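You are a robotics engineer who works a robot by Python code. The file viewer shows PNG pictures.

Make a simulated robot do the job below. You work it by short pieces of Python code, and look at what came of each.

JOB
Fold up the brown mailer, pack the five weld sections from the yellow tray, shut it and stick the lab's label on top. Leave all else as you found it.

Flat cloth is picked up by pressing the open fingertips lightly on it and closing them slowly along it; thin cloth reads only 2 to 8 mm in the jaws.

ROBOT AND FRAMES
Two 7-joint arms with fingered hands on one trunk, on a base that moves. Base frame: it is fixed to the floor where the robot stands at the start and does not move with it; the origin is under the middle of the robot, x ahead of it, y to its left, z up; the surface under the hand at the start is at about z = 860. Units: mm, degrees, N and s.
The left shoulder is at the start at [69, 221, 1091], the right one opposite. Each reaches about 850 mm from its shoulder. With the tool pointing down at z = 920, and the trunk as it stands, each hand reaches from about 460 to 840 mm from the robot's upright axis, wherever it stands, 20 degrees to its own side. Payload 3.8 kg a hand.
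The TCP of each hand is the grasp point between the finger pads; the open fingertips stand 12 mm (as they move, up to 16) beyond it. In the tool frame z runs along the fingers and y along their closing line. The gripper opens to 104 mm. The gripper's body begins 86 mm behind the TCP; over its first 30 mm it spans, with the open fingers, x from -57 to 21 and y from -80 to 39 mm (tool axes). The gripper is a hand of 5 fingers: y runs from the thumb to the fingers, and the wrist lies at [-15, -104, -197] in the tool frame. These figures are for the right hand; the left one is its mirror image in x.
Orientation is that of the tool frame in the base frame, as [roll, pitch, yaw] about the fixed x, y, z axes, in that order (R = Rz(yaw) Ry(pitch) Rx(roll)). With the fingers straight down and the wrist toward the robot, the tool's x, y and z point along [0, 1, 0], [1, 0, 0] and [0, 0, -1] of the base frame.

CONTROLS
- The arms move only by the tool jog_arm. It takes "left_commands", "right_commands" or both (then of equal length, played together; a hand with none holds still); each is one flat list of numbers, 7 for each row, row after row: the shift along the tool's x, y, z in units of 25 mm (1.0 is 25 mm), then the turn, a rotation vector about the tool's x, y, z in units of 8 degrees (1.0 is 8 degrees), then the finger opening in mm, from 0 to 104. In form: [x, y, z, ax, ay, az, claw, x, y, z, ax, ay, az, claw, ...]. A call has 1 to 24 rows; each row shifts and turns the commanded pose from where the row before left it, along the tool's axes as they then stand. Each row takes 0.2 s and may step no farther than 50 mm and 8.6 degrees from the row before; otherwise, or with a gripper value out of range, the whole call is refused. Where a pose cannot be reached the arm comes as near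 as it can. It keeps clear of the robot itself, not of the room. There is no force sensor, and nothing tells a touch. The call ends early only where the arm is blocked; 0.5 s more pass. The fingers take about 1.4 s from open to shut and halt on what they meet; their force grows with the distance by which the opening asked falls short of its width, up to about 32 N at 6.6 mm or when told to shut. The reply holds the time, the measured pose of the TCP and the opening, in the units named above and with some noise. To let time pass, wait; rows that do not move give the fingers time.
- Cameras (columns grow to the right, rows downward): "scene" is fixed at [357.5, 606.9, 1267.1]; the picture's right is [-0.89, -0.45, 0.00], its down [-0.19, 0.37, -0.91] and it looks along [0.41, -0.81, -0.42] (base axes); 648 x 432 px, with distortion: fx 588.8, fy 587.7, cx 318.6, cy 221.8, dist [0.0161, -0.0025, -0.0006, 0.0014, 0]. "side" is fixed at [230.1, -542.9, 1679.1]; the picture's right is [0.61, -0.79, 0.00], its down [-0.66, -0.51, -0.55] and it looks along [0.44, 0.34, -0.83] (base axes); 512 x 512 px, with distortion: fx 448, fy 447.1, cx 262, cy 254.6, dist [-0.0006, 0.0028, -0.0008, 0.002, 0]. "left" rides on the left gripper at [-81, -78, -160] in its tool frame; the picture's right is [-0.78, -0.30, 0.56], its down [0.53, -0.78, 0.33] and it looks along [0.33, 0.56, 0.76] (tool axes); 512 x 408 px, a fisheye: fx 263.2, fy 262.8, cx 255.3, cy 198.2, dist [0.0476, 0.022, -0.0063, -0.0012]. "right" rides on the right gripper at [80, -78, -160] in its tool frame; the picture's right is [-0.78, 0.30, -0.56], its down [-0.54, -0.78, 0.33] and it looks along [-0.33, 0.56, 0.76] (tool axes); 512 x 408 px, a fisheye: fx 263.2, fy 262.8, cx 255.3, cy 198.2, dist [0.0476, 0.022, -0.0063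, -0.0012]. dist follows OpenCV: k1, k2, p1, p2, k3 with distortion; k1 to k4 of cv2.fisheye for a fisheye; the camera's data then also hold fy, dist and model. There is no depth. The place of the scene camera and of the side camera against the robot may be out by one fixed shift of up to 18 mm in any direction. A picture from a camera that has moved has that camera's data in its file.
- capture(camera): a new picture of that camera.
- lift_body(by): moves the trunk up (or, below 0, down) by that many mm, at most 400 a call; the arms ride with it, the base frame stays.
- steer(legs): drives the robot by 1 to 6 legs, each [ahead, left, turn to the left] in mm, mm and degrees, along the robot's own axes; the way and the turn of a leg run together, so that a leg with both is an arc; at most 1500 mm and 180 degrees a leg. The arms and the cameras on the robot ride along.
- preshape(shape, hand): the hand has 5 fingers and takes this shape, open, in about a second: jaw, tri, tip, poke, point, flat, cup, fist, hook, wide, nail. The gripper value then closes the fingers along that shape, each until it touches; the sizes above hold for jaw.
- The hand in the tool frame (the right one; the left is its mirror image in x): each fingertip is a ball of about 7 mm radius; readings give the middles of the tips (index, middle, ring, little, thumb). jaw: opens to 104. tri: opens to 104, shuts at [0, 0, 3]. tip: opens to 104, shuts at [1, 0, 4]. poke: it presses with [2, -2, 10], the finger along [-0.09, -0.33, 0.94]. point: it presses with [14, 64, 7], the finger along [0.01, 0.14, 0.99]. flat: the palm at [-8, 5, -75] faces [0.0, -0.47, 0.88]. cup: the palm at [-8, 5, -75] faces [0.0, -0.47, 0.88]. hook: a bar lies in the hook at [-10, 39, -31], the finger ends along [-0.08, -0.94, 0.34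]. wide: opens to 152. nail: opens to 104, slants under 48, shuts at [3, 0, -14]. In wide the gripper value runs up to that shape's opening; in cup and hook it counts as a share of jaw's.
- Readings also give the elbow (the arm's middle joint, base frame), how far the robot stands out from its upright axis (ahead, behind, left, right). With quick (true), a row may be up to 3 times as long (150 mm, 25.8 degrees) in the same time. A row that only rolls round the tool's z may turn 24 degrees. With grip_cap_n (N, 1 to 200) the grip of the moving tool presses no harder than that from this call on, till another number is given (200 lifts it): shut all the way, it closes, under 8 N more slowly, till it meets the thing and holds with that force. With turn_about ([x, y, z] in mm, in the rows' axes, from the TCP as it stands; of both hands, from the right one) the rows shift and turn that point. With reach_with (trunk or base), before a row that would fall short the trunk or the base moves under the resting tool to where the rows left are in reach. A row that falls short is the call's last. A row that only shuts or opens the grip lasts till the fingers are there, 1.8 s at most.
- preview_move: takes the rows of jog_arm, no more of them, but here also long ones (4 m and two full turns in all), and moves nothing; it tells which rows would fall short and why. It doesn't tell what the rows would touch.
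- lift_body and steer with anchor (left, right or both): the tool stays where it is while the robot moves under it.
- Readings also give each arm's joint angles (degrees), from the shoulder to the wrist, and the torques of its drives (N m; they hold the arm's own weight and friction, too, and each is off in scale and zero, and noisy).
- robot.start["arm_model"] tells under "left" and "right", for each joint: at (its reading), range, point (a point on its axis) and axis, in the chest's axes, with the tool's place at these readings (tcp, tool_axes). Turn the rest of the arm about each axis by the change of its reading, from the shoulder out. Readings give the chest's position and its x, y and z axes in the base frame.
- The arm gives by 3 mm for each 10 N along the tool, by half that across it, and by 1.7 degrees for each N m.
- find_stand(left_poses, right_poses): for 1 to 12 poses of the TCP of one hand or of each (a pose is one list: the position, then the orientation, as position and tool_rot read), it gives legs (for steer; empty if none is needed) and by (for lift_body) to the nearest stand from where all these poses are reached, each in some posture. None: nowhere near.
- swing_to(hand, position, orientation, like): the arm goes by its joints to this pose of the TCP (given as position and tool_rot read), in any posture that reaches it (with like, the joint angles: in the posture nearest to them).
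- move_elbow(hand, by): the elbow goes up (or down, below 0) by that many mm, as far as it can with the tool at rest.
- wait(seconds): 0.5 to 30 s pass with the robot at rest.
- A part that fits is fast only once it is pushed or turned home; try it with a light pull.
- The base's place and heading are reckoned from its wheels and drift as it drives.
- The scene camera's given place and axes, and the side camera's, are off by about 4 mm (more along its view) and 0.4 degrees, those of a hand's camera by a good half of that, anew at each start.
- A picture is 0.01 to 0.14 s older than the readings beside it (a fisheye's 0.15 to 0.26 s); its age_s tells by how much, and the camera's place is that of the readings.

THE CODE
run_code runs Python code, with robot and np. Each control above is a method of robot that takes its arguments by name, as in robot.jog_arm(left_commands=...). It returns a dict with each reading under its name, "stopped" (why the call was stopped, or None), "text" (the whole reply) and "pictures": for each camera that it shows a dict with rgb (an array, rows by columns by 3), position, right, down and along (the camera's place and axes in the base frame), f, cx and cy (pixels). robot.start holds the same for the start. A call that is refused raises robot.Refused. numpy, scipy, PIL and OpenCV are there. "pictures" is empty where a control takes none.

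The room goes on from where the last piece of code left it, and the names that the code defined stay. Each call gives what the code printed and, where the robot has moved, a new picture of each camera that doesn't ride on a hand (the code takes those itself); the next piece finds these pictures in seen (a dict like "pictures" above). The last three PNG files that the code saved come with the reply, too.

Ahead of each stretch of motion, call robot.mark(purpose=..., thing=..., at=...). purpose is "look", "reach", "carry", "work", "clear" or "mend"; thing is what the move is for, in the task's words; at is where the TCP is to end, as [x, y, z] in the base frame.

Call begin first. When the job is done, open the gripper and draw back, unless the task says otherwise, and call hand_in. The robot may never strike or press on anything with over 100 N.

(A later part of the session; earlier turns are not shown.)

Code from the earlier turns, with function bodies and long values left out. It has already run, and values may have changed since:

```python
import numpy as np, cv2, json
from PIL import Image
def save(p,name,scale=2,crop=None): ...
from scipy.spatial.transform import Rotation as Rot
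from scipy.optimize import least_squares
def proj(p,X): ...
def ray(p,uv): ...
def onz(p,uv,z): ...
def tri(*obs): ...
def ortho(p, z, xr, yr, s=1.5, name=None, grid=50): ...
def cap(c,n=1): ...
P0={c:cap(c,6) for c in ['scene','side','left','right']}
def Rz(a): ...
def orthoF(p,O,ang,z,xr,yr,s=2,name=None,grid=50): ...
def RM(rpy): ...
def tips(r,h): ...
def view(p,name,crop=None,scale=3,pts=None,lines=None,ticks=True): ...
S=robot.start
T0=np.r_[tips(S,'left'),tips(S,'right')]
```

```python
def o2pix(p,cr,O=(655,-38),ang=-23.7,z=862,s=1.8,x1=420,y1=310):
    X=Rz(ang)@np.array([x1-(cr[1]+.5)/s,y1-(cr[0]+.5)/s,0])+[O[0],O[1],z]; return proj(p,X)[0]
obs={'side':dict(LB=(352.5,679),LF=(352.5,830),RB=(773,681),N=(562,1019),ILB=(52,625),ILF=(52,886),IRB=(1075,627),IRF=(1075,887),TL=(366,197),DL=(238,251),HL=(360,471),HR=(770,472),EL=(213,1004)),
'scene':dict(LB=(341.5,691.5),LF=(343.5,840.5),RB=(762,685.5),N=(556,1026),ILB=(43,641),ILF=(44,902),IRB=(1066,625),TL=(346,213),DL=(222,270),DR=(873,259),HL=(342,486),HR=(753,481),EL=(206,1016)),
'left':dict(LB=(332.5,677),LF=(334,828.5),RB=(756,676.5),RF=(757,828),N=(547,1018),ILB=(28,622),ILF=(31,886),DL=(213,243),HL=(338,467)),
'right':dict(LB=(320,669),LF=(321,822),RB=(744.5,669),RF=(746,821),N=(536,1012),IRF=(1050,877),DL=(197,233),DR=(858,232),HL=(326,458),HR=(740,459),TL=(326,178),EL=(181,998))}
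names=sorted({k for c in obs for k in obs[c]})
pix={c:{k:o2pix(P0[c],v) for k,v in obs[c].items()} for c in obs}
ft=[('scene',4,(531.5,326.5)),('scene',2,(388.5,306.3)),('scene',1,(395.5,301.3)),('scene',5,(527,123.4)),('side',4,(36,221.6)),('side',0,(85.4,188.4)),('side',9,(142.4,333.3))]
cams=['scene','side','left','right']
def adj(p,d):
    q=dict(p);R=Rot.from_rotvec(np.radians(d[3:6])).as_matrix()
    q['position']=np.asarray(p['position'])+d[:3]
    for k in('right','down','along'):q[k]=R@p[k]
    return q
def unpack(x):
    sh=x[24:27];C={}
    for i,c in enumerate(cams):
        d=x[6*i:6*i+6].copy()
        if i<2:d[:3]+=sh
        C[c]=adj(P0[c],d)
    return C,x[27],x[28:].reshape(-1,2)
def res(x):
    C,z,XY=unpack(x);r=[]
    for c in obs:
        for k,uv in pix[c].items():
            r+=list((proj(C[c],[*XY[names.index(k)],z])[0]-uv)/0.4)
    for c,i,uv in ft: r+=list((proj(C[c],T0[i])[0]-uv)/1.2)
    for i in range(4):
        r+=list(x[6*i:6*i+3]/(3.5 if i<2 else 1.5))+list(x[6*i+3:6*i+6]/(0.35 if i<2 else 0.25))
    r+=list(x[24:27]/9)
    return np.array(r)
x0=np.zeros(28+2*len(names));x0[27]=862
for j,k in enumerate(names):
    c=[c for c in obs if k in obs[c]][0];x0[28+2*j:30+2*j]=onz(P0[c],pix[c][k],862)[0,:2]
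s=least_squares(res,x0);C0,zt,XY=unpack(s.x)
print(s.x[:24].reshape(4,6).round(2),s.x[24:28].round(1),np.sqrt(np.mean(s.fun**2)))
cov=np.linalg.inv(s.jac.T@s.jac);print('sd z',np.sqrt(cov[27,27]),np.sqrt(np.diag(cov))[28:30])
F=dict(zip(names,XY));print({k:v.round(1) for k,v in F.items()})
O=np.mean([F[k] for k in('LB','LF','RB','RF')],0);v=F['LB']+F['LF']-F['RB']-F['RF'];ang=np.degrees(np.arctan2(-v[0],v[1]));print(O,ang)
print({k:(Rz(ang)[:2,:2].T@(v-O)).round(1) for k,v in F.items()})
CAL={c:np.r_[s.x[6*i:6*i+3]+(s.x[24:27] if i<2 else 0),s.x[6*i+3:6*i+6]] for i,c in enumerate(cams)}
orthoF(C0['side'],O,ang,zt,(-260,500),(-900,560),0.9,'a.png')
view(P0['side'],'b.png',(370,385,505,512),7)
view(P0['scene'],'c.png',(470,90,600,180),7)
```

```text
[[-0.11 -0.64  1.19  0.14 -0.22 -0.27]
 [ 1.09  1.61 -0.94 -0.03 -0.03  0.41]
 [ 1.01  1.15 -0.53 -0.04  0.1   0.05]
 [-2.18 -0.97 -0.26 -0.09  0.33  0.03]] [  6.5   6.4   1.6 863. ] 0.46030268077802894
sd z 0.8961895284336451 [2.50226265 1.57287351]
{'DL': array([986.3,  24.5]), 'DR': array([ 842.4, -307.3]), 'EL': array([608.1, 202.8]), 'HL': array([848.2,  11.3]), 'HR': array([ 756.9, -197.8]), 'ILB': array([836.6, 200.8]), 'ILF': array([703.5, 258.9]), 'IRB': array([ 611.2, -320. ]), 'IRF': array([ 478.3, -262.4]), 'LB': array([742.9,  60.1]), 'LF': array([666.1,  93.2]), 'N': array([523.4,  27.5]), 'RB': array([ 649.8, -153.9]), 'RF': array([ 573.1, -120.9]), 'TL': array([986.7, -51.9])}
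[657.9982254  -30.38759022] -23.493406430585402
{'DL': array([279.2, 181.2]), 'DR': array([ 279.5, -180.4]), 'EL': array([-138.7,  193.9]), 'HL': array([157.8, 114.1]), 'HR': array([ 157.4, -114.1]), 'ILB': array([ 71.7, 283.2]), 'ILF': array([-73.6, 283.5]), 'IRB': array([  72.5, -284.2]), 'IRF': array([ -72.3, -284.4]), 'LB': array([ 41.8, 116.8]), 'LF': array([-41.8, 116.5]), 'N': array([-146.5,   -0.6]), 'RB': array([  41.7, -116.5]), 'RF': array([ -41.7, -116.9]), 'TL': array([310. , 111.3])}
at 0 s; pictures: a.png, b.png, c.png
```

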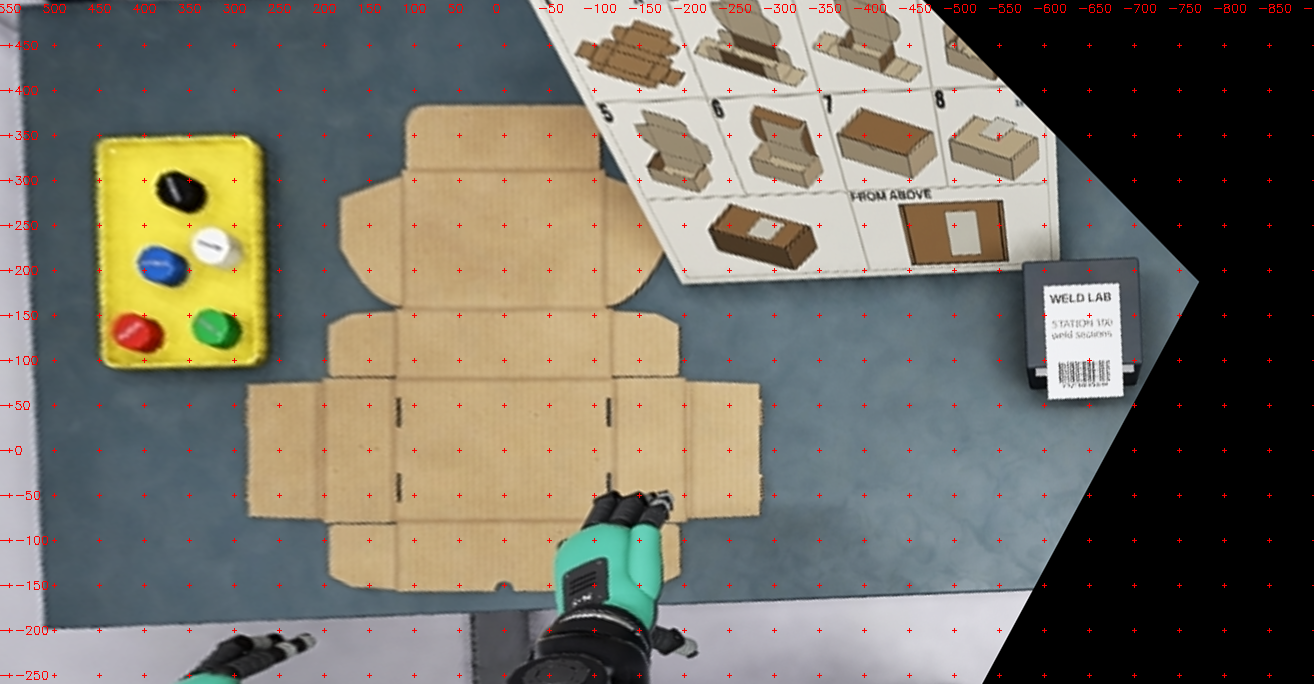

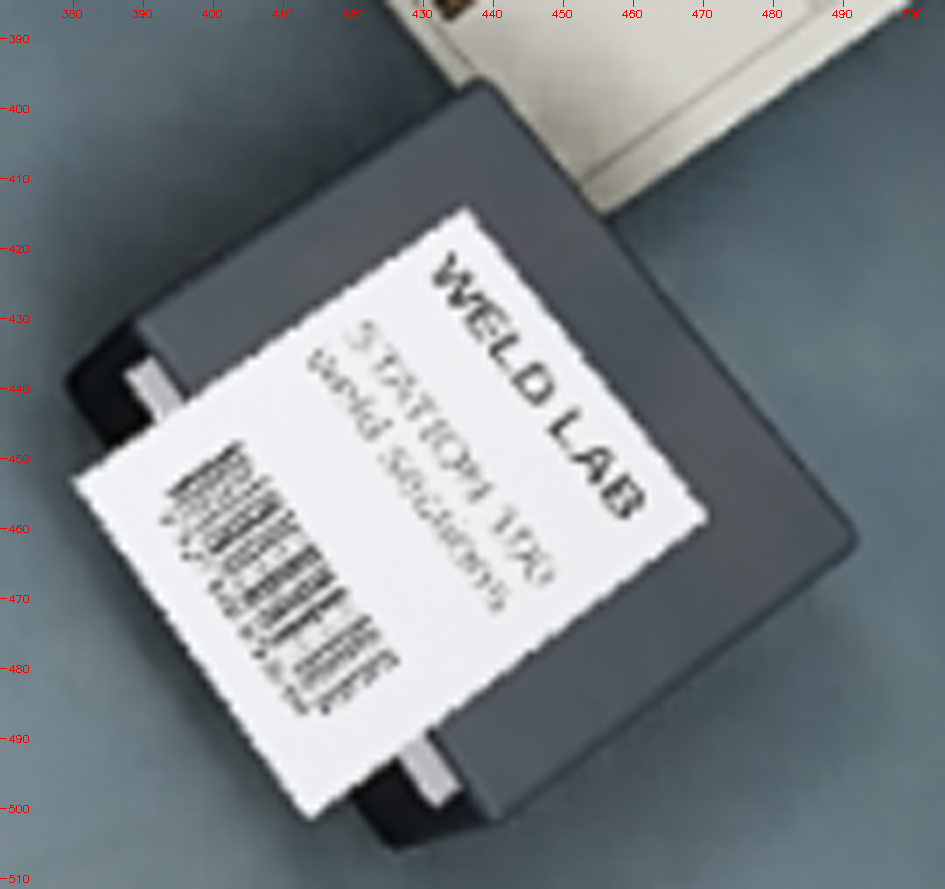

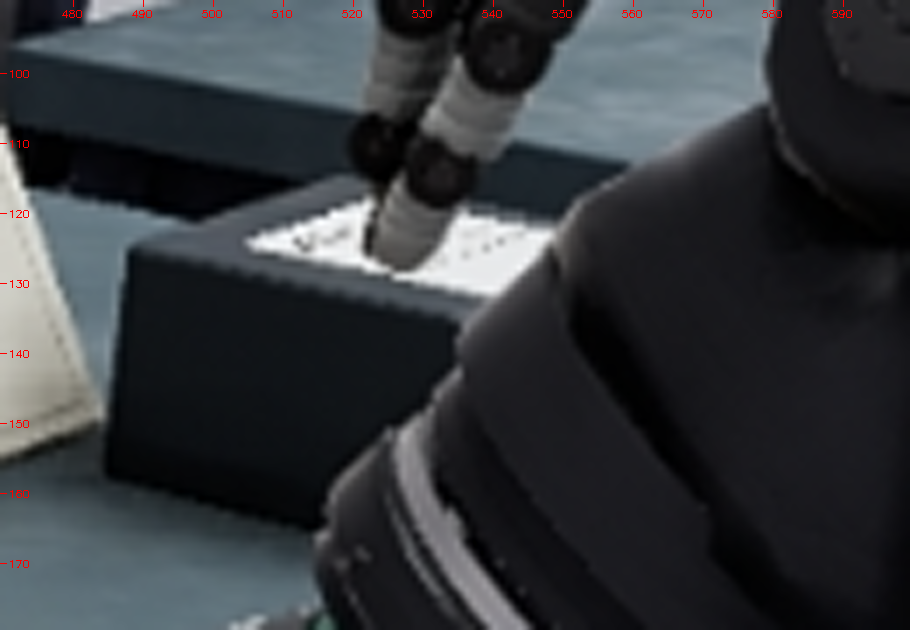

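```python
def onplane(p,uv,P,n):
    d=ray(p,uv);o=np.asarray(p['position']);return o+d*(((np.asarray(P)-o)@n)/(d@n))[:,None]
RL=RM(S['left_tool_rot']);PL=np.array(S['left_position'])
for nm,uv,x in [('ring pip',(390,268),34),('ring dip',(384,292),32),('ring mcp',(424,232),35),('little mcp',(432,243),52),('little pip',(406,277.5),50),('th ip',(523.7,307),8),('th mp',(519,266),5),('th base',(513,236),5),('back1',(425,218),15),('back2',(450,199),15),('back3',(516,178),15),('palm',(436,254),55),('palm2',(512,234),45),('wr1',(515,168),15),('wr2',(565,218),15),('wr3',(537,132),15),('wr4',(598,203),15)]:
    X=onplane(C0['scene'],uv,PL+RL[:,0]*x,RL[:,0])[0];print(nm,(RL.T@(X-PL)).round())
OB=np.array([O[0],O[1],860.]);RB=Rz(ang)
def toB(X): return (np.asarray(X)-OB)@RB
print('label corners')
X,e=tri((C0['side'],(436.3,414.2)),(C0['scene'],(505,124.3)));print(toB(X).round(1),e);zl=X[2]
for uv in [(436.3,414.2),(471,458.5),(414,501.8),(379.8,453.2),(438.5,395.3),(492.3,461),(440.5,502),(388.7,430)]: print(toB(onz(C0['side'],uv,zl)[0]).round(1))
X,e=tri((C0['side'],(438.5,395.3)),(C0['scene'],(488.3,125)));print(toB(X).round(1),e)
print('card',toB(tri((C0['side'],(398,135)),(C0['scene'],(294,41)))[0]).round(),toB(onz(C0['side'],(317,249),860)).round())
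view(P0['side'],'a.png',(160,65,280,140),8)
view(P0['scene'],'b.png',(0,235,130,370),7)
view(P0['left'],'c.png',(155,15,245,125),8)
```

```text
ring pip [ 34.  59. -43.]
ring dip [ 32.  64. -17.]
ring mcp [ 35.  31. -84.]
little mcp [ 52.  20. -84.]
little pip [ 50.  39. -47.]
th ip [  8. -51. -20.]
th mp [  5. -42. -55.]
th base [  5. -34. -81.]
back1 [ 15.  37. -87.]
back2 [  15.   17. -108.]
back3 [  15.  -31. -134.]
palm [ 55.  15. -77.]
palm2 [  45.  -38. -101.]
wr1 [  15.  -29. -142.]
wr2 [  15.  -70. -108.]
wr3 [  15.  -41. -171.]
wr4 [  15.  -90. -124.]
label corners
[ 149.4 -602.9   75.6] [0.5, 0.5]
[ 149.9 -602.7   75.6]
[ 152.5 -679.    75.6]
[  38.5 -683.7   75.6]
[  34.7 -606.8   75.6]
[ 173.2 -580.9   75.6]
[ 178.4 -697.    75.6]
[  72.3 -702.2   75.6]
[  67.7 -585.9   75.6]
[ 174.3 -580.8   72.9] [0.2, 0.2]
card [ 334. -193.  262.] [[ 189. -199.    0.]]
at 0 s; pictures: a.png, b.png, c.png
```

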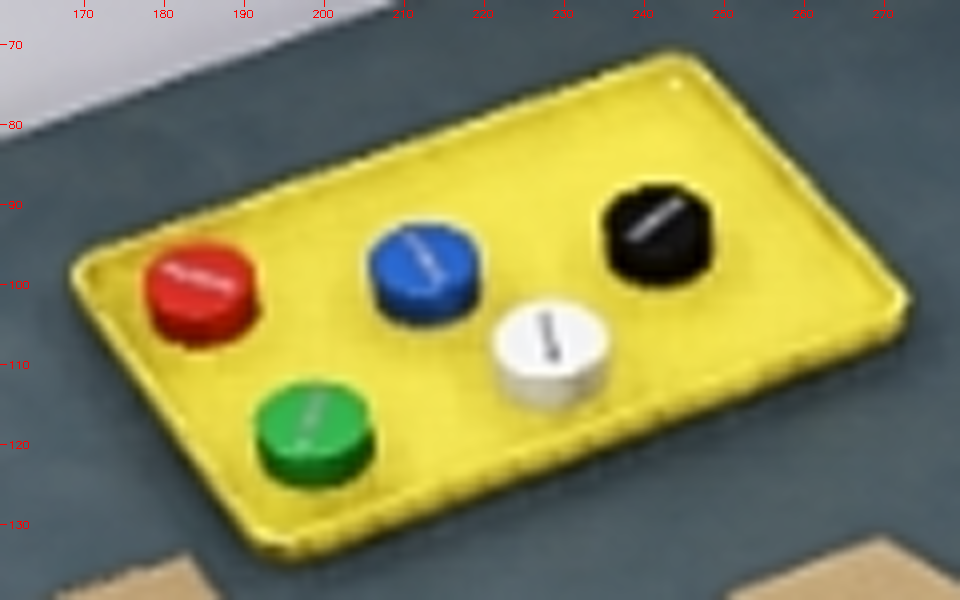

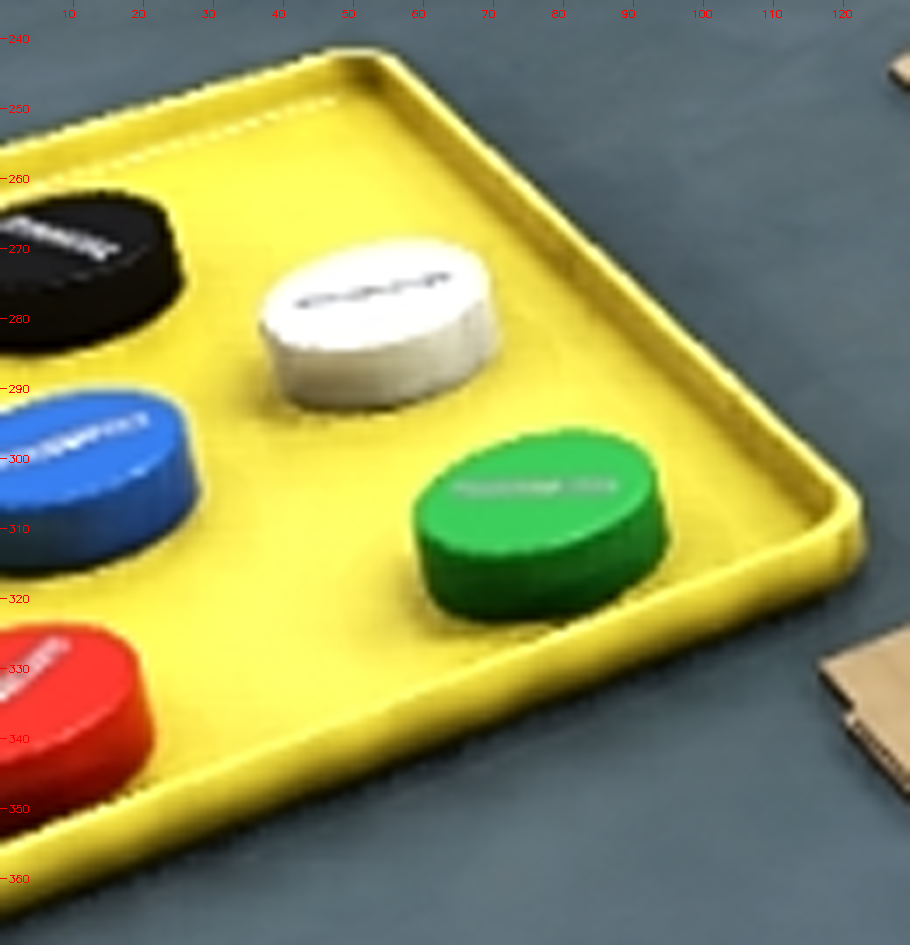

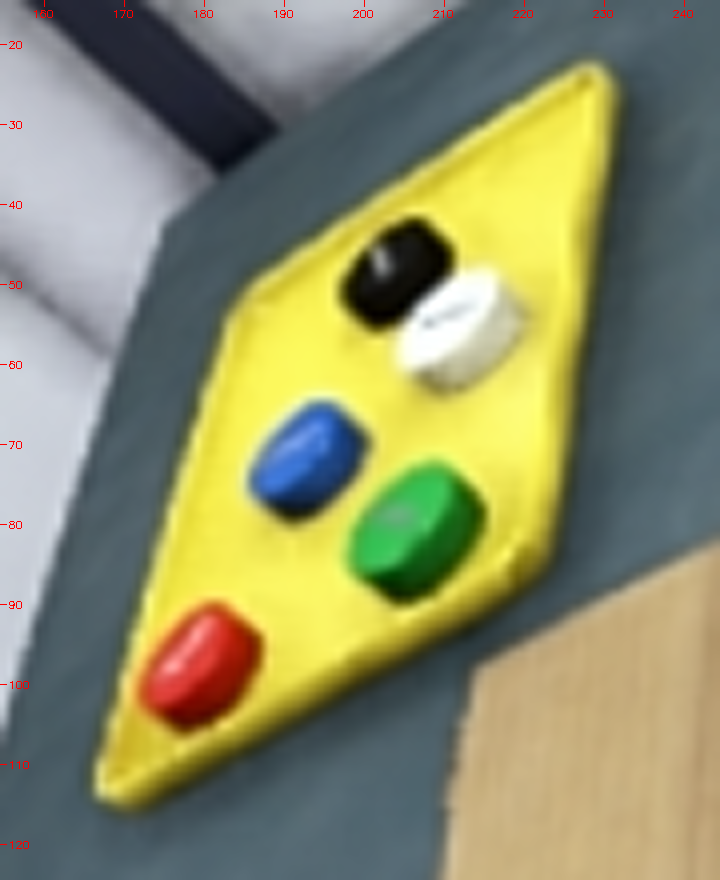

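```python
AM=S['arm_model']
def rv(v): return Rot.from_rotvec(v).as_matrix()
def fk(h,q):
    m=AM[h];R=np.eye(3);t=np.zeros(3);pts=[]
    for i in range(7):
        a=np.array(m['axis'][i]);a=a/np.linalg.norm(a);p=np.array(m['point'][i]);pts.append(R@p+t)
        Ri=rv(a*np.radians(q[i]-m['at'][i]));t=R@(p-Ri@p)+t;R=R@Ri
    return R@np.array(m['tcp'])+t,R@np.array(m['tool_axes']).T,pts
def ik(h,p,R,chest,q0=None,n=6,seed=0):
    cp,cR=chest;pc=cR.T@(p-cp);Rc=cR.T@R;lo,hi=np.array(AM[h]['range']).T;rng=np.random.default_rng(seed);best=None
    for k in range(n):
        q=np.clip(q0 if (k==0 and q0 is not None) else ([40,50,0,100,60,-60,50] if k<2 else rng.uniform(lo,hi)*.7),lo+3,hi-3)
        qi=np.array(q,float)
        def f(q):
            a,b,_=fk(h,q);return np.r_[a-pc,Rot.from_matrix(b@Rc.T).as_rotvec()*200,(q-qi)*.003]
        s=least_squares(f,q,bounds=(lo+2,hi-2),max_nfev=40);e=np.linalg.norm(s.fun[:6])
        if best is None or e<best[0]:best=(e,s.x)
        if e<1:break
    return best
R0=np.array([[0,1,0],[1,0,0],[0,0,-1.]]).T
def ori(yaw=0,pitch=0,roll=0):
    # yaw: heading of thumb->fingers; pitch>0: tool z tips toward the fingers' side; roll about that heading
    return Rz(yaw)@rv([np.radians(roll),0,0])@rv([0,-np.radians(pitch),0])@R0
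cR0=np.array(S['chest axes']).T;cp0=np.array(S['chest position'])
def chestB(x,y=0,dz=0,hd=0): return (np.array([x,y,0])+Rz(hd)@np.array([32.5,0,0])+[0,0,cp0[2]-860+dz],Rz(hd)@cR0)
tests=[('right',(-135,-50,20),ori(0,15)),('right',(-135,-50,20),ori(25,15)),('right',(-40,-50,60),ori(0,0)),('left',(10,100,45),ori(-90,-35)),('left',(10,100,45),ori(-60,-25)),('left',(270,150,25),ori(15,-15)),('left',(-40,150,190),ori(0,0)),('left',(220,150,25),ori(-45,15)),('right',(-10,-260,20),ori(90,15)),('right',(-10,-120,50),ori(90,0)),('left',(280,355,20),ori(0,0))]
for x,dz in [(-660,0),(-600,0),(-540,0),(-480,0),(-420,0),(-540,100),(-480,100)]:
    print(x,dz,[round(ik(h,np.array(p,float),R,chestB(x,0,dz),n=3)[0]) for h,p,R in tests])
def toW(p): return OB+RB@np.asarray(p,float)
def pose6(p,R): return list(toW(p))+list(Rot.from_matrix(RB@R).as_euler('xyz',degrees=True))
print(robot.find_stand(left_poses=[pose6((10,100,45),ori(-60,-25)),pose6((270,150,25),ori(15,-15))],right_poses=[pose6((-135,-50,20),ori(0,15))]))
```

```text
-660 0 [0, 0, 0, 6, 0, 133, 0, 67, 2, 0, 119]
-600 0 [0, 0, 0, 0, 0, 89, 0, 23, 0, 0, 72]
-540 0 [12, 26, 0, 0, 0, 46, 0, 0, 0, 0, 28]
-480 0 [41, 66, 0, 0, 0, 5, 0, 0, 0, 0, 0]
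-420 0 [59, 97, 1, 0, 0, 0, 0, 0, 0, 0, 0]
-540 100 [0, 0, 0, 0, 0, 52, 0, 0, 0, 0, 37]
-480 100 [11, 34, 0, 0, 0, 10, 0, 0, 0, 0, 0]
{'stopped': None, 'text': 'legs: [[300.0, 225.0, 0.0], [0.0, 0.0, -60.0]]\nby: 100.0', 'legs': [[300.0, 225.0, 0.0], [0.0, 0.0, -60.0]], 'by': 100.0, 'pictures': {}}
at 0 s; pictures: scene, side
```

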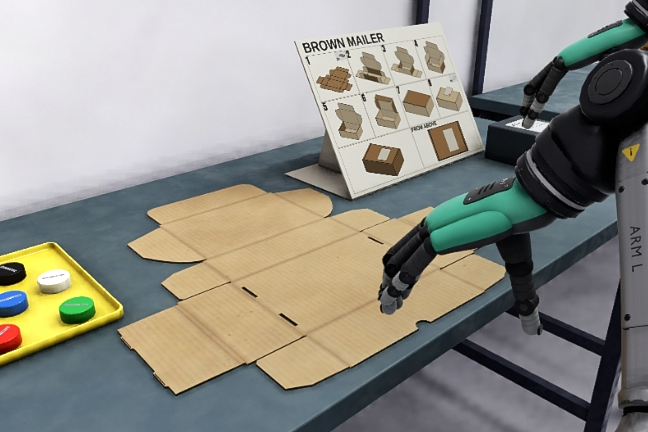

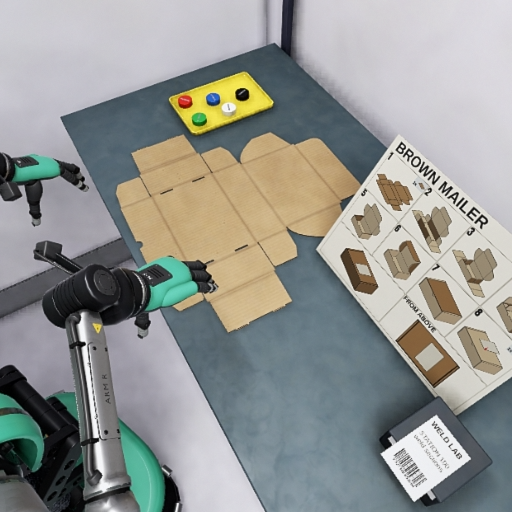

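```python
# DR: correction from the robot's reckoned frame to the true one (dx,dy,dz in B, dyaw about B origin)
DR=np.zeros(4)
def r2B(p,R=None):
    q=Rz(DR[3])@toB(p)+DR[:3]
    return q if R is None else (q,Rz(DR[3])@RB.T@R)
def B2r(p,R=None):
    q=toW(Rz(-DR[3])@(np.asarray(p,float)-DR[:3]))
    return q if R is None else (q,RB@Rz(-DR[3])@R)
LAST=S
def meas(h,r=None):
    r=r or LAST; return r2B(np.array(r[h+'_position']),RM(r[h+'_tool_rot']))
def tipsB(h,r=None):
    r=r or LAST;p,R=meas(h,r);return p+np.array(r[h+'_fingertips'])@R.T
def read(n=4):
    global LAST
    rs=[robot.capture(camera='side') for i in range(n)];r=dict(rs[-1])
    for h in('left','right'):
        for k in('_position','_fingertips','_grip_width','_joint torques'): r[h+k]=np.mean([q[h+k] for q in rs],0)
        r[h+'_tool_rot']=Rot.from_euler('xyz',[q[h+'_tool_rot'] for q in rs],degrees=True).mean().as_euler('xyz',degrees=True)
    LAST=r;return r
CMD={};GR={'left':104,'right':104}
def sync(hs=('left','right')):
    read(6)
    for h in hs: CMD[h]=(np.array(LAST[h+'_position']),RM(LAST[h+'_tool_rot']))
def cmdB(h): return r2B(*CMD[h])
def capB(c,n=1):
    p=cap(c,n)
    if c in('scene','side'):
        q=adj(p,CAL[c]);q['position']=toB(q['position'])
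        for k in('right','down','along'):q[k]=RB.T@q[k]
    else:
        h=c;Rt=RM(LAST[h+'_tool_rot']);R00=RM(S[h+'_tool_rot']);M=Rt@R00.T
        q=adj(p,np.r_[M@CAL[c][:3],M@CAL[c][3:]]);q['position']=r2B(q['position'])
        for k in('right','down','along'):q[k]=Rz(DR[3])@RB.T@q[k]
    return q
def base_to(x,y,hd=0,anchor=None):
    global LAST
    bx,by,bh=LAST['robot x, y, heading'];T=B2r([x,y,0]);th=np.radians(ang+hd-DR[3]-bh)
    d=(Rz(-bh)@(T-[bx,by,0]))[:2]
    if abs(th)>1e-3: d=np.linalg.solve(np.array([[np.sin(th),np.cos(th)-1],[1-np.cos(th),np.sin(th)]])/th,d)
    kw=dict(anchor=anchor) if anchor else {}
    LAST=robot.steer(legs=[[float(d[0]),float(d[1]),float(np.degrees(th))]],**kw)
    print('base',LAST['stopped'],r2B([*LAST['robot x, y, heading'][:2],860]).round(1),LAST['robot x, y, heading'][2]-ang+DR[3])
def mark(purpose,thing,at): robot.mark(purpose=purpose,thing=thing,at=[float(round(v)) for v in B2r(at)])
r=robot.capture(camera='side');print(r.keys())
mark('reach','brown mailer',(-150,-50,150))
base_to(-590,0)
LAST=robot.preshape(shape='nail',hand='right');print(LAST['text'])
```

```text
dict_keys(['stopped', 'text', 'taken', 'pictures'])
base None [-590.1    4.4    0. ] 0.7934064305854029
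t: 2.8
left_position: [594.7, 175.3, 977.7]
left_tool_rot: [180.0, 0.0, 67.3]
left_grip_width: 103.7
left_shape: jaw
left_fingertips: [[-6.0, 58.2, 3.1], [11.0, 59.1, 3.9], [28.1, 60.3, 0.0], [42.2, 56.7, -19.1], [0.2, -58.7, 2.1]]
left_joint angles: [60.7, 40.9, -29.8, 134.9, 46.6, -115.0, 53.5]
left_joint torques: [10.97, 2.48, 5.5, 1.28, -0.42, 0.41, 0.15]
left_elbow: [513.2, 480.5, 959.1]
right_position: [403.7, -154.4, 1056.3]
right_tool_rot: [179.9, 0.0, 67.1]
right_grip_width: 97.7
right_shape: nail
right_fingertips: [[0.1, 58.6, 2.3], [-8.4, -3.0, -42.9], [-24.7, -7.3, -51.2], [-35.8, -8.9, -55.6], [0.0, -58.1, 1.8]]
right_joint angles: [12.6, 108.5, 32.2, 137.7, 96.1, -75.4, 57.4]
right_joint torques: [6.72, 7.96, 5.5, -4.37, -0.62, 0.48, -0.07]
right_elbow: [14.6, -282.4, 1200.4]
trunk travel left (down, up): [-175.0, 281.0]
robot x, y, heading: [118.5, 208.9, -22.6]
stands out: [527.0, 373.0, 474.0, 568.0]
chest position: [147.4, 196.6, 1098.8]
chest axes: [[0.9024, -0.3783, -0.2061], [0.3866, 0.9222, 0.0], [0.1901, -0.0797, 0.9785]]
at 3 s; pictures: scene, side
```

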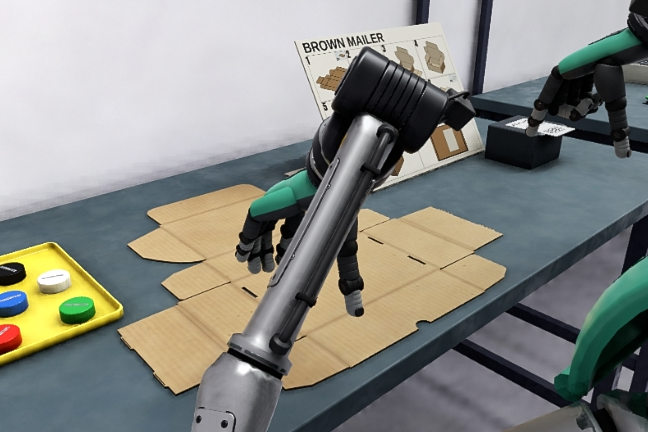

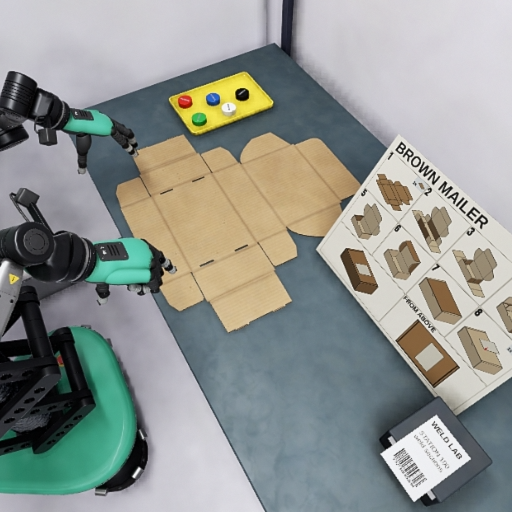

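```python
# tool pose from a hand camera's data (no time passes)
CT={}
for h in('left','right'):
    Rt=RM(S[h+'_tool_rot']);p=P0[h]
    CT[h]=(Rt.T@(p['position']-np.array(S[h+'_position'])),Rt.T@np.array([p['right'],p['down'],p['along']]).T)
print(CT)
def toolFromCam(h,p):
    Rc=np.array([p['right'],p['down'],p['along']]).T;R=Rot.from_matrix(Rc@CT[h][1].T).as_matrix();return p['position']-R@CT[h][0],R
def sync(hs=('left','right')):
    for h in hs: CMD[h]=toolFromCam(h,cap(h,5))
def now(h,n=4): return r2B(*toolFromCam(h,cap(h,n)))
def capB(c,n=1):
    p=cap(c,n)
    if c in('scene','side'):
        q=adj(p,CAL[c]);q['position']=toB(q['position'])
        for k in('right','down','along'):q[k]=RB.T@q[k]
    else:
        h=c;Rt=toolFromCam(h,p)[1];M=Rt@RM(S[h+'_tool_rot']).T
        q=adj(p,np.r_[M@CAL[c][:3],M@CAL[c][3:]]);q['position']=r2B(q['position'])
        for k in('right','down','along'):q[k]=Rz(DR[3])@RB.T@q[k]
    return q
sync()
for h in CMD: print(CMD[h][0],LAST[h+'_position'])
# box model, B frame, z=0 table.  angles: fold angles in degrees
TH=3.0
def rotline(P,a,deg):
    R=rv(np.array(a,float)*np.radians(deg));T=np.eye(4);T[:3,:3]=R;T[:3,3]=np.array(P)-R@np.array(P,float);return T
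def boxpolys(st):
    g=lambda k:st.get(k,0);hz=st.get('hz',1.5);z=st.get('zs',3.0)
    T0=np.eye(4);T0[:3,:3]=Rz(g('yaw'));T0[:3,3]=[g('x'),g('y'),g('z')];out={}
    def add(n,T,pl): out[n]=(np.c_[np.array(pl,float),np.full(len(pl),z),np.ones(len(pl))]@T.T)[:,:3]
    add('base',T0,[(-78.5,-123),(-78.5,123),(78.5,123),(78.5,-123),(-78.5,-123)])
    Tf=T0@rotline((-78.5,0,hz),(0,1,0),g('F'));add('F',Tf,[(-78.5,-119),(-156.5,-119),(-156.5,-10),(-146.5,0),(-156.5,10),(-156.5,119),(-78.5,119)])
    Tb=T0@rotline((78.5,0,hz),(0,-1,0),g('B'));add('B',Tb,[(78.5,-119),(157.5,-119),(157.5,119),(78.5,119)])
    Tl=Tb@rotline((157.5,0,hz),(0,-1,0),g('L'));add('L',Tl,[(157.5,-112.5),(310,-112.5),(310,112.5),(157.5,112.5)])
    add('T',Tl@rotline((310,0,hz),(0,-1,0),g('T')),[(310,-107),(368,-107),(379,-103),(383,-92),(383,92),(379,103),(368,107),(310,107)])
    for s,n in((1,'l'),(-1,'r')):
        add('s1'+n,T0,[(25.5,s*116.7),(58,s*116.7)]);add('s2'+n,T0,[(-25.5,s*116.7),(-58,s*116.7)])
        add('EF'+n,Tf@rotline((0,s*119,hz),(s,0,0),g('EF'+n)),[(-81.5,s*119),(-82,s*194.5),(-138.7,s*194.5),(-151,s*171),(-155,s*119)])
        add('EB'+n,Tb@rotline((0,s*119,hz),(s,0,0),g('EB'+n)),[(81.5,s*119),(82,s*194.5),(138.7,s*194.5),(151,s*171),(155,s*119)])
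        add('D'+n,Tl@rotline((0,s*112.5,hz),(s,0,0),g('D'+n)),[(159,s*112.5),(163,s*128),(177,s*148),(198,s*165),(226,s*181),(279.5,s*181),(303,s*112.5)])
        To=T0@rotline((0,s*123,hz),(s,0,0),g('O'+n));add('O'+n,To,[(-79.5,s*123),(-79.5,s*200),(79.5,s*200),(79.5,s*123)])
        Ts=To@rotline((0,s*200,hz),(s,0,0),g('S'+n));Ti=Ts@rotline((0,s*206.5,hz),(s,0,0),g('I'+n))
        add('I'+n,Ti,[(-76,s*206.5),(-72.5,s*284),(72.5,s*284),(76,s*206.5),(-76,s*206.5)])
    return out
BX={}
def bl(st=None): return list(boxpolys(BX if st is None else st).values())
L=capB('left',3);Rr=capB('right',3)
def orthoL(p,z,xr,yr,s,name,lines=None):
    im=ortho(p,z,xr,yr,s,None)
    for Ln in (lines or []):
        pts=np.c_[(yr[1]-Ln[:,1])*s-.5,(xr[1]-Ln[:,0])*s-.5]
        cv2.polylines(im,[np.round(pts*16).astype(np.int32)],False,(255,0,255),1,cv2.LINE_AA,4)
    Image.fromarray(im).save(name)
orthoL(L,3,(-190,200),(-230,230),2,'a.png',bl());orthoL(Rr,3,(-190,200),(-300,160),2,'b.png',bl())
view(capB('scene',4),'c.png',(510,40,648,170),7,tipsB('right'))
```

```text
{'left': (array([ -81.4,  -77. , -159.8]), array([[-0.7755,  0.5344,  0.3364],
       [-0.295 , -0.7776,  0.5552],
       [ 0.5584,  0.3313,  0.7606]])), 'right': (array([  81.0209727 ,  -77.6       , -159.94165181]), array([[-0.77647341, -0.53421782, -0.33417339],
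       [ 0.2945    , -0.7765    ,  0.5569    ],
       [-0.55704565,  0.33403289,  0.7603844 ]]))}
[592.71124985 176.36054416 977.30193011] [594.7, 175.3, 977.7]
[ 401.79141614 -154.50531483 1054.71906814] [403.7, -154.4, 1056.3]
at 6 s; pictures: a.png, b.png, c.png
```

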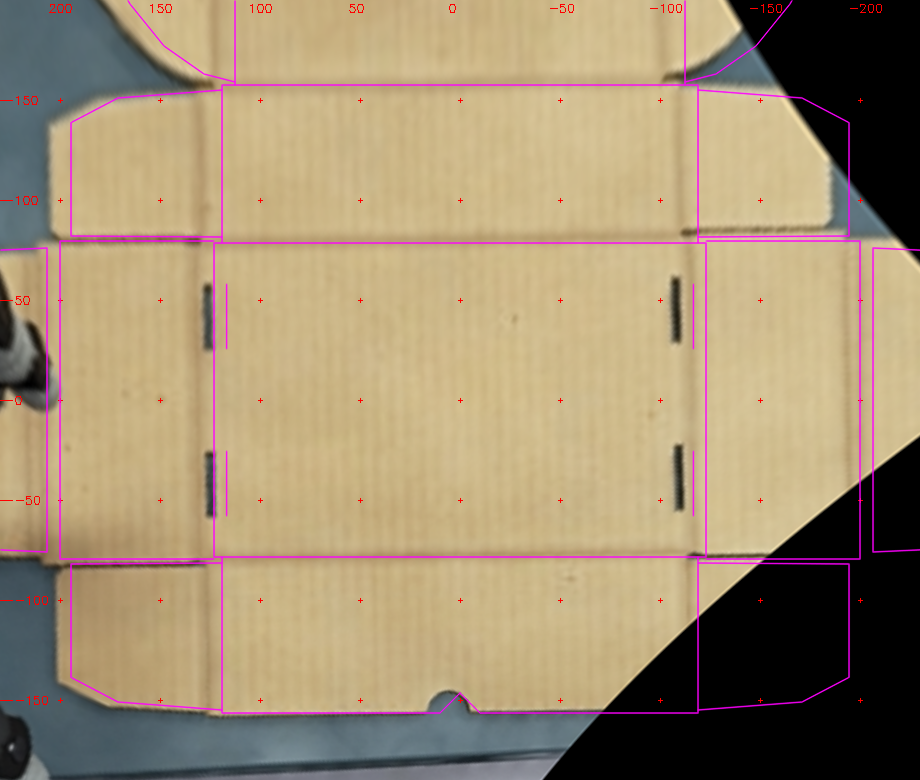

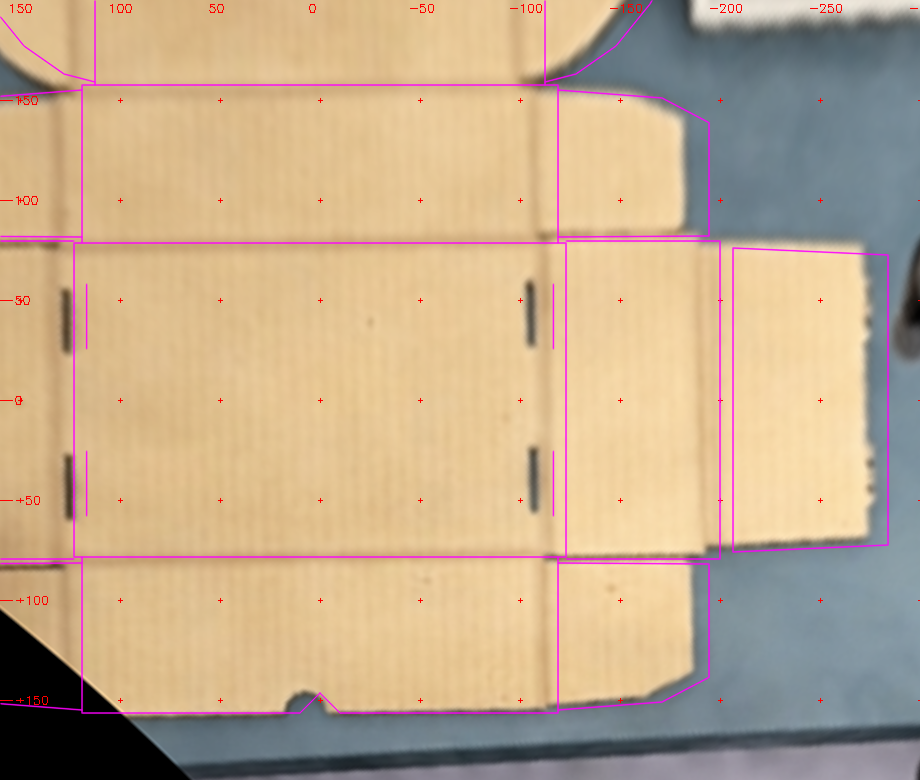

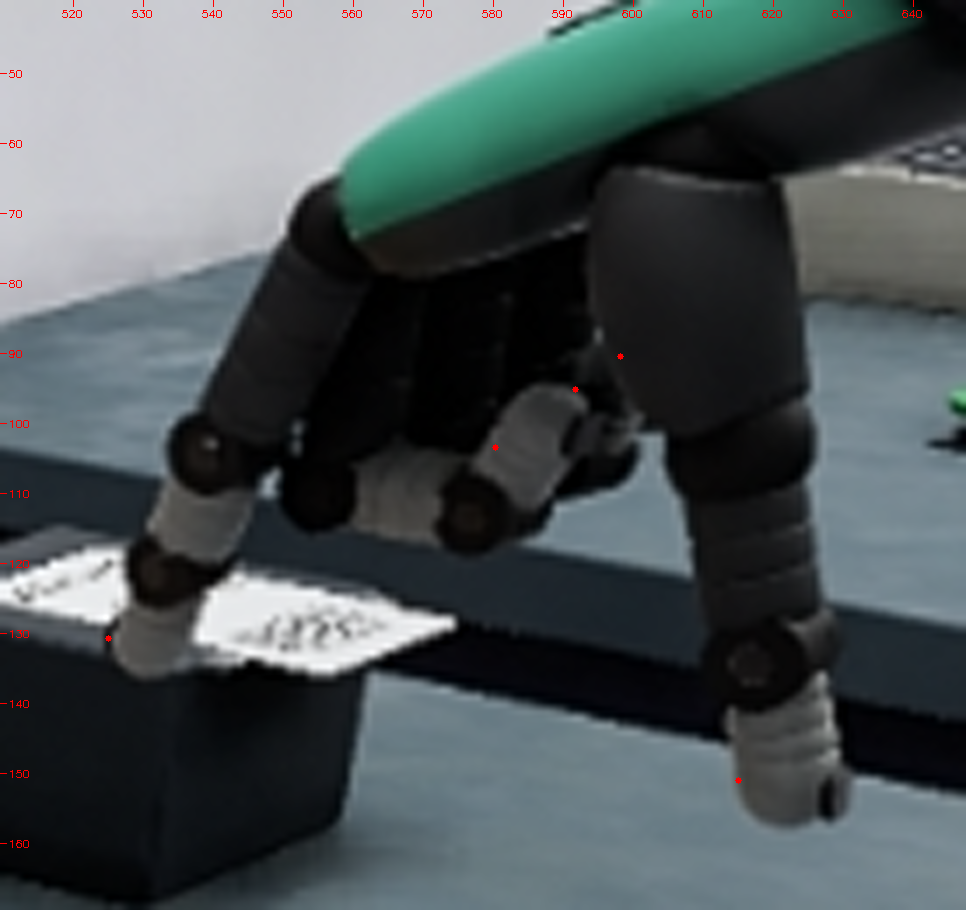

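```python
def slots(p,st=None,win=16):
    st=BX if st is None else st;out=[]
    for sx in(1,-1):
        for sy in(1,-1):
            m=np.array([sx*41.7,sy*116.7,0]);c=Rz(st.get('yaw',0))@m+[st.get('x',0),st.get('y',0),0]
            im=ortho(p,2.5,(c[0]-30,c[0]+30),(c[1]-win,c[1]+win),4,None,0).astype(float)[...,0]
            bg=np.median(im);d=np.clip(bg*.78-im,0,None)
            n,lab,stt,cen=cv2.connectedComponentsWithStats((d>0).astype(np.uint8))
            for i in range(1,n):
                w,h=stt[i,2]/4,stt[i,3]/4
                if 28<h<38 and w<9 and bg>100:
                    rr,cc=np.nonzero(lab==i);ww=d[rr,cc]
                    out.append((m[:2],np.array([c[0]+30-((rr.min()+rr.max())/2+.5)/4,c[1]+win-((cc*ww).sum()/ww.sum()+.5)/4])))
    return out
def fit2(prs):
    A=np.array([a for a,b in prs]);B=np.array([b for a,b in prs]);a0,b0=A.mean(0),B.mean(0);H=(A-a0).T@(B-b0)
    th=np.degrees(np.arctan2(H[0,1]-H[1,0],H[0,0]+H[1,1]));t=b0-Rz(th)[:2,:2]@a0
    return t,th,np.abs(A@Rz(th)[:2,:2].T+t-B).max()
for p in(L,Rr,capB('side',3),capB('scene',3)):
    s_=slots(p);print(len(s_),fit2(s_) if len(s_)>1 else None)
def fixDR(t,th):
    # hand cameras see the box at (t,th) while it truly is at BX
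    d=BX.get('yaw',0)-th;DR[:2]=Rz(d)[:2,:2]@(DR[:2]-t)+[BX.get('x',0),BX.get('y',0)];DR[3]+=d
t,th,e=fit2(slots(L)+slots(Rr));fixDR(t,th);print(DR)
for h in('left','right'): print(fit2(slots(capB(h,3))),cmdB(h)[0])
from scipy.spatial.transform import Slerp
def plan(paths,v=30,w=6.5,ease=True):
    # paths: {hand:[(p,R,grip),...]} in B, equal length; returns rows per hand and end poses
    hs=list(paths);n=len(paths[hs[0]]);seq={}
    for h in hs:
        p,R=cmdB(h);g=GR[h];s=[(p,R,g)]
        for wp in paths[h]:
            if wp is not None:
                p=p if wp[0] is None else np.array(wp[0],float);R=R if (len(wp)<2 or wp[1] is None) else wp[1];g=g if (len(wp)<3 or wp[2] is None) else wp[2]
            s.append((p,R,g))
        seq[h]=s
    c=[max(max(np.linalg.norm(seq[h][i+1][0]-seq[h][i][0])/v,np.degrees(Rot.from_matrix(seq[h][i][1].T@seq[h][i+1][1]).magnitude())/w,abs(seq[h][i+1][2]-seq[h][i][2])/18,1e-3) for h in hs) for i in range(n)]
    cum=np.r_[0,np.cumsum(c)];N=max(1,int(np.ceil(cum[-1]-1e-6)))
    st=np.ones(N)
    if ease and N>=3: st=np.r_[.5,np.ones(N-1),.5]
    ts=np.cumsum(st)/st.sum()*cum[-1];out={}
    for h in hs:
        P=[];s=seq[h]
        for t in ts:
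            i=min(n-1,np.searchsorted(cum,t-1e-9)-1);f=(t-cum[i])/c[i]
            P.append((s[i][0]+(s[i+1][0]-s[i][0])*f,s[i][1]@rv(Rot.from_matrix(s[i][1].T@s[i+1][1]).as_rotvec()*f),s[i][2]+(s[i+1][2]-s[i][2])*f))
        out[h]=P
    return out
def rows(p,R,P):
    o=[]
    for q,Q,g in P:
        o+=list(R.T@(q-p)/25)+list(np.degrees(Rot.from_matrix(R.T@Q).as_rotvec())/8)+[min(max(g,0),152)];p,R=q,Q
    return [float(x) for x in o]
def report(hs):
    for h in hs:
        p,R=meas(h);c,Q=cmdB(h)
        print(h,'pos',p.round(1),'err',(p-c).round(1),np.degrees(Rot.from_matrix(R@Q.T).as_rotvec()).round(1),'grip',LAST[h+'_grip_width'],'q',np.round(LAST[h+'_joint angles']).astype(int),'elb',r2B(LAST[h+'_elbow']).round())
        print('   tips',tipsB(h).round(1).tolist())
def go(left=None,right=None,v=30,w=6.5,pre=False,quiet=False,hold=0,**kw):
    global LAST
    paths={h:x for h,x in(('left',left),('right',right)) if x is not None}
    n=max(len(x) for x in paths.values());paths={h:list(x)+[None]*(n-len(x)) for h,x in paths.items()}
    P=plan(paths,v,w)
    for h in P:P[h]+= [P[h][-1]]*hold
    N=len(next(iter(P.values())))
    if pre:
        idx=np.unique(np.linspace(0,N-1,min(N,24)).round().astype(int))
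        print(N,'rows;',robot.preview_move(**{h+'_commands':rows(*cmdB(h),[P[h][i] for i in idx]) for h in P})['text']);return
    k=int(np.ceil(N/24));m=int(np.ceil(N/k))
    for a in range(0,N,m):
        LAST=robot.jog_arm(**{h+'_commands':rows(*cmdB(h),P[h][a:a+m]) for h in P},**kw)
        for h in P:
            q,Q,g=P[h][a:a+m][-1];CMD[h]=B2r(q,Q);GR[h]=g
        if LAST['stopped']:
            print('STOPPED',LAST['stopped'],LAST['text'][:400]);report(P)
            for h in P:CMD[h]=(np.array(LAST[h+'_position']),RM(LAST[h+'_tool_rot']))
            return False
    if not quiet: report(P)
    return True
def at(P,R,tool): return np.array(P,float)-R@np.array(tool,float)
RLh=ori(-75,-25)
go(left=[(at((30,50,40),RLh,(11,59,4)),RLh,104)],right=[((-135,-55,70),ori(0,15),40)],pre=True)
```

```text
4 (array([1.65625  , 8.0893018]), np.float64(0.876848215430905), np.float64(0.7298496461842632))
4 (array([ 0.0625    , 10.10123424]), np.float64(0.9568763525133893), np.float64(0.4253989919887431))
4 (array([0.       , 0.5798034]), np.float64(0.09885219400100494), np.float64(0.17853488398385764))
3 (array([ 0.7345824, -0.4510125]), np.float64(0.08410146260416311), np.float64(0.1737746067738044))
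[-1.00477638 -9.08035517  0.         -0.9166902 ]
(array([ 0.78125   , -1.02352191]), np.float64(-0.03856585425951898), np.float64(0.7334013734954112)) [-140.66333827  156.75892345  117.30193011]
(array([-0.71875   ,  0.98473636]), np.float64(0.04917887566152823), np.float64(0.4500725321072707)) [-189.92622101 -222.04942907  194.71906814]
14 rows; every row is in reach
left fingertips at the last pose, as now bent (base frame): [[694.0, 14.0, 902.0], [711.0, 11.0, 900.0], [728.0, 7.0, 903.0], [742.0, -1.0, 922.0], [714.0, 118.0, 952.0]]
right fingertips at the last pose, as now bent (base frame): [[570.0, -44.0, 945.0], [500.0, -24.0, 976.0], [489.0, -37.0, 983.0], [481.0, -46.0, 989.0], [465.0, 0.0, 914.0]]
at 9 s; pictures: scene, side
```

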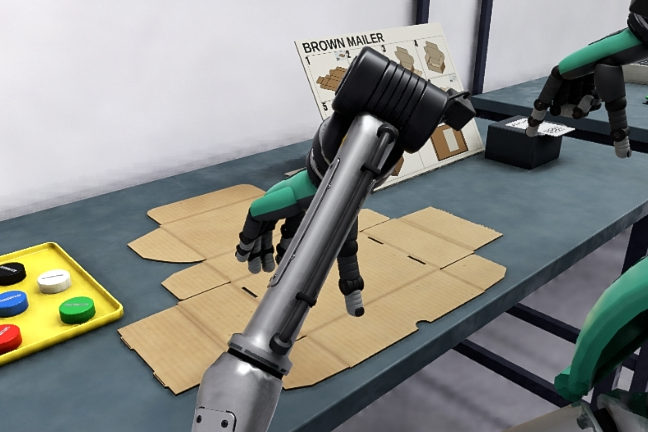

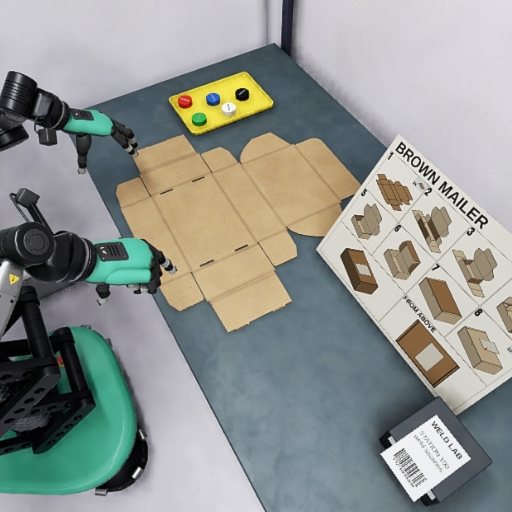

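```python
mark('reach','brown mailer front wall',(-135,-55,50))
go(left=[(at((25,50,25),RLh,(11,59,4)),RLh,104)],right=[((-140,-55,50),ori(0,15),40)])
print(LAST['right_fingertips'],LAST['chest position'])
def look(cs=('scene','side','left','right'),n=2,name='a.png',lines=None,pts=None,sc=1.25):
    global PC
    PC={c:capB(c,n) for c in cs}
    ims=[view(PC[c],None,None,sc,pts,lines) for c in cs]
    W=max(i.shape[1] for i in ims)
    def pad(i,H): return np.pad(i,((0,H-i.shape[0]),(0,0),(0,0)))
    rowsI=[]
    for k in range(0,len(ims),2):
        H=max(i.shape[0] for i in ims[k:k+2]);rowsI.append(np.concatenate([pad(i,H) for i in ims[k:k+2]],1))
    W=max(r.shape[1] for r in rowsI)
    Image.fromarray(np.concatenate([np.pad(r,((0,0),(0,W-r.shape[1]),(0,0))) for r in rowsI],0)).save(name)
def zoom(c,P,name,rad=60,size=700,pts=None,lines=None):
    p=PC[c];uv=proj(p,P)[0];return view(p,name,(uv[0]-rad,uv[1]-rad,uv[0]+rad,uv[1]+rad),size/(2*rad),pts,lines)
look(n=4)
T=tipsB('right')
zoom('scene',(T[0]+T[4])/2,'b.png',50,800,T);zoom('right',(T[0]+T[4])/2,'c.png',70,800,T)
```

```text
left pos [ 1.5 97.7 53. ] err [ 0.5  0.5 -0.6] [0.2 0.1 0.1] grip 103.7 q [  86   18  -54   67   70 -101  -33] elb [-243.  290.  171.]
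   tips [[9.1, 46.5, 25.4], [25.6, 50.5, 24.3], [42.8, 52.3, 27.3], [57.7, 51.2, 46.1], [-12.3, 149.9, 76.1]]
right pos [-138.8  -54.5   52. ] err [1.2 0.5 2. ] [-0.1 -0.1 -0.2] grip 40.2 q [-44 145  57 139  47 -76 114] elb [-303. -363.  365.]
   tips [[-116.8, -53.6, 73.0], [-155.3, -63.9, 96.0], [-160.0, -80.2, 103.9], [-163.9, -91.4, 110.0], [-169.4, -54.0, 59.4]]
[[0.9, 26.7, -14.5], [-9.6, -4.4, -46.7], [-25.9, -6.8, -55.5], [-37.1, -9.0, -62.4], [0.4, -27.6, -15.1]] [147.7, 197.3, 1101.0]
at 12 s; pictures: scene, side, a.png, b.png, c.png
```

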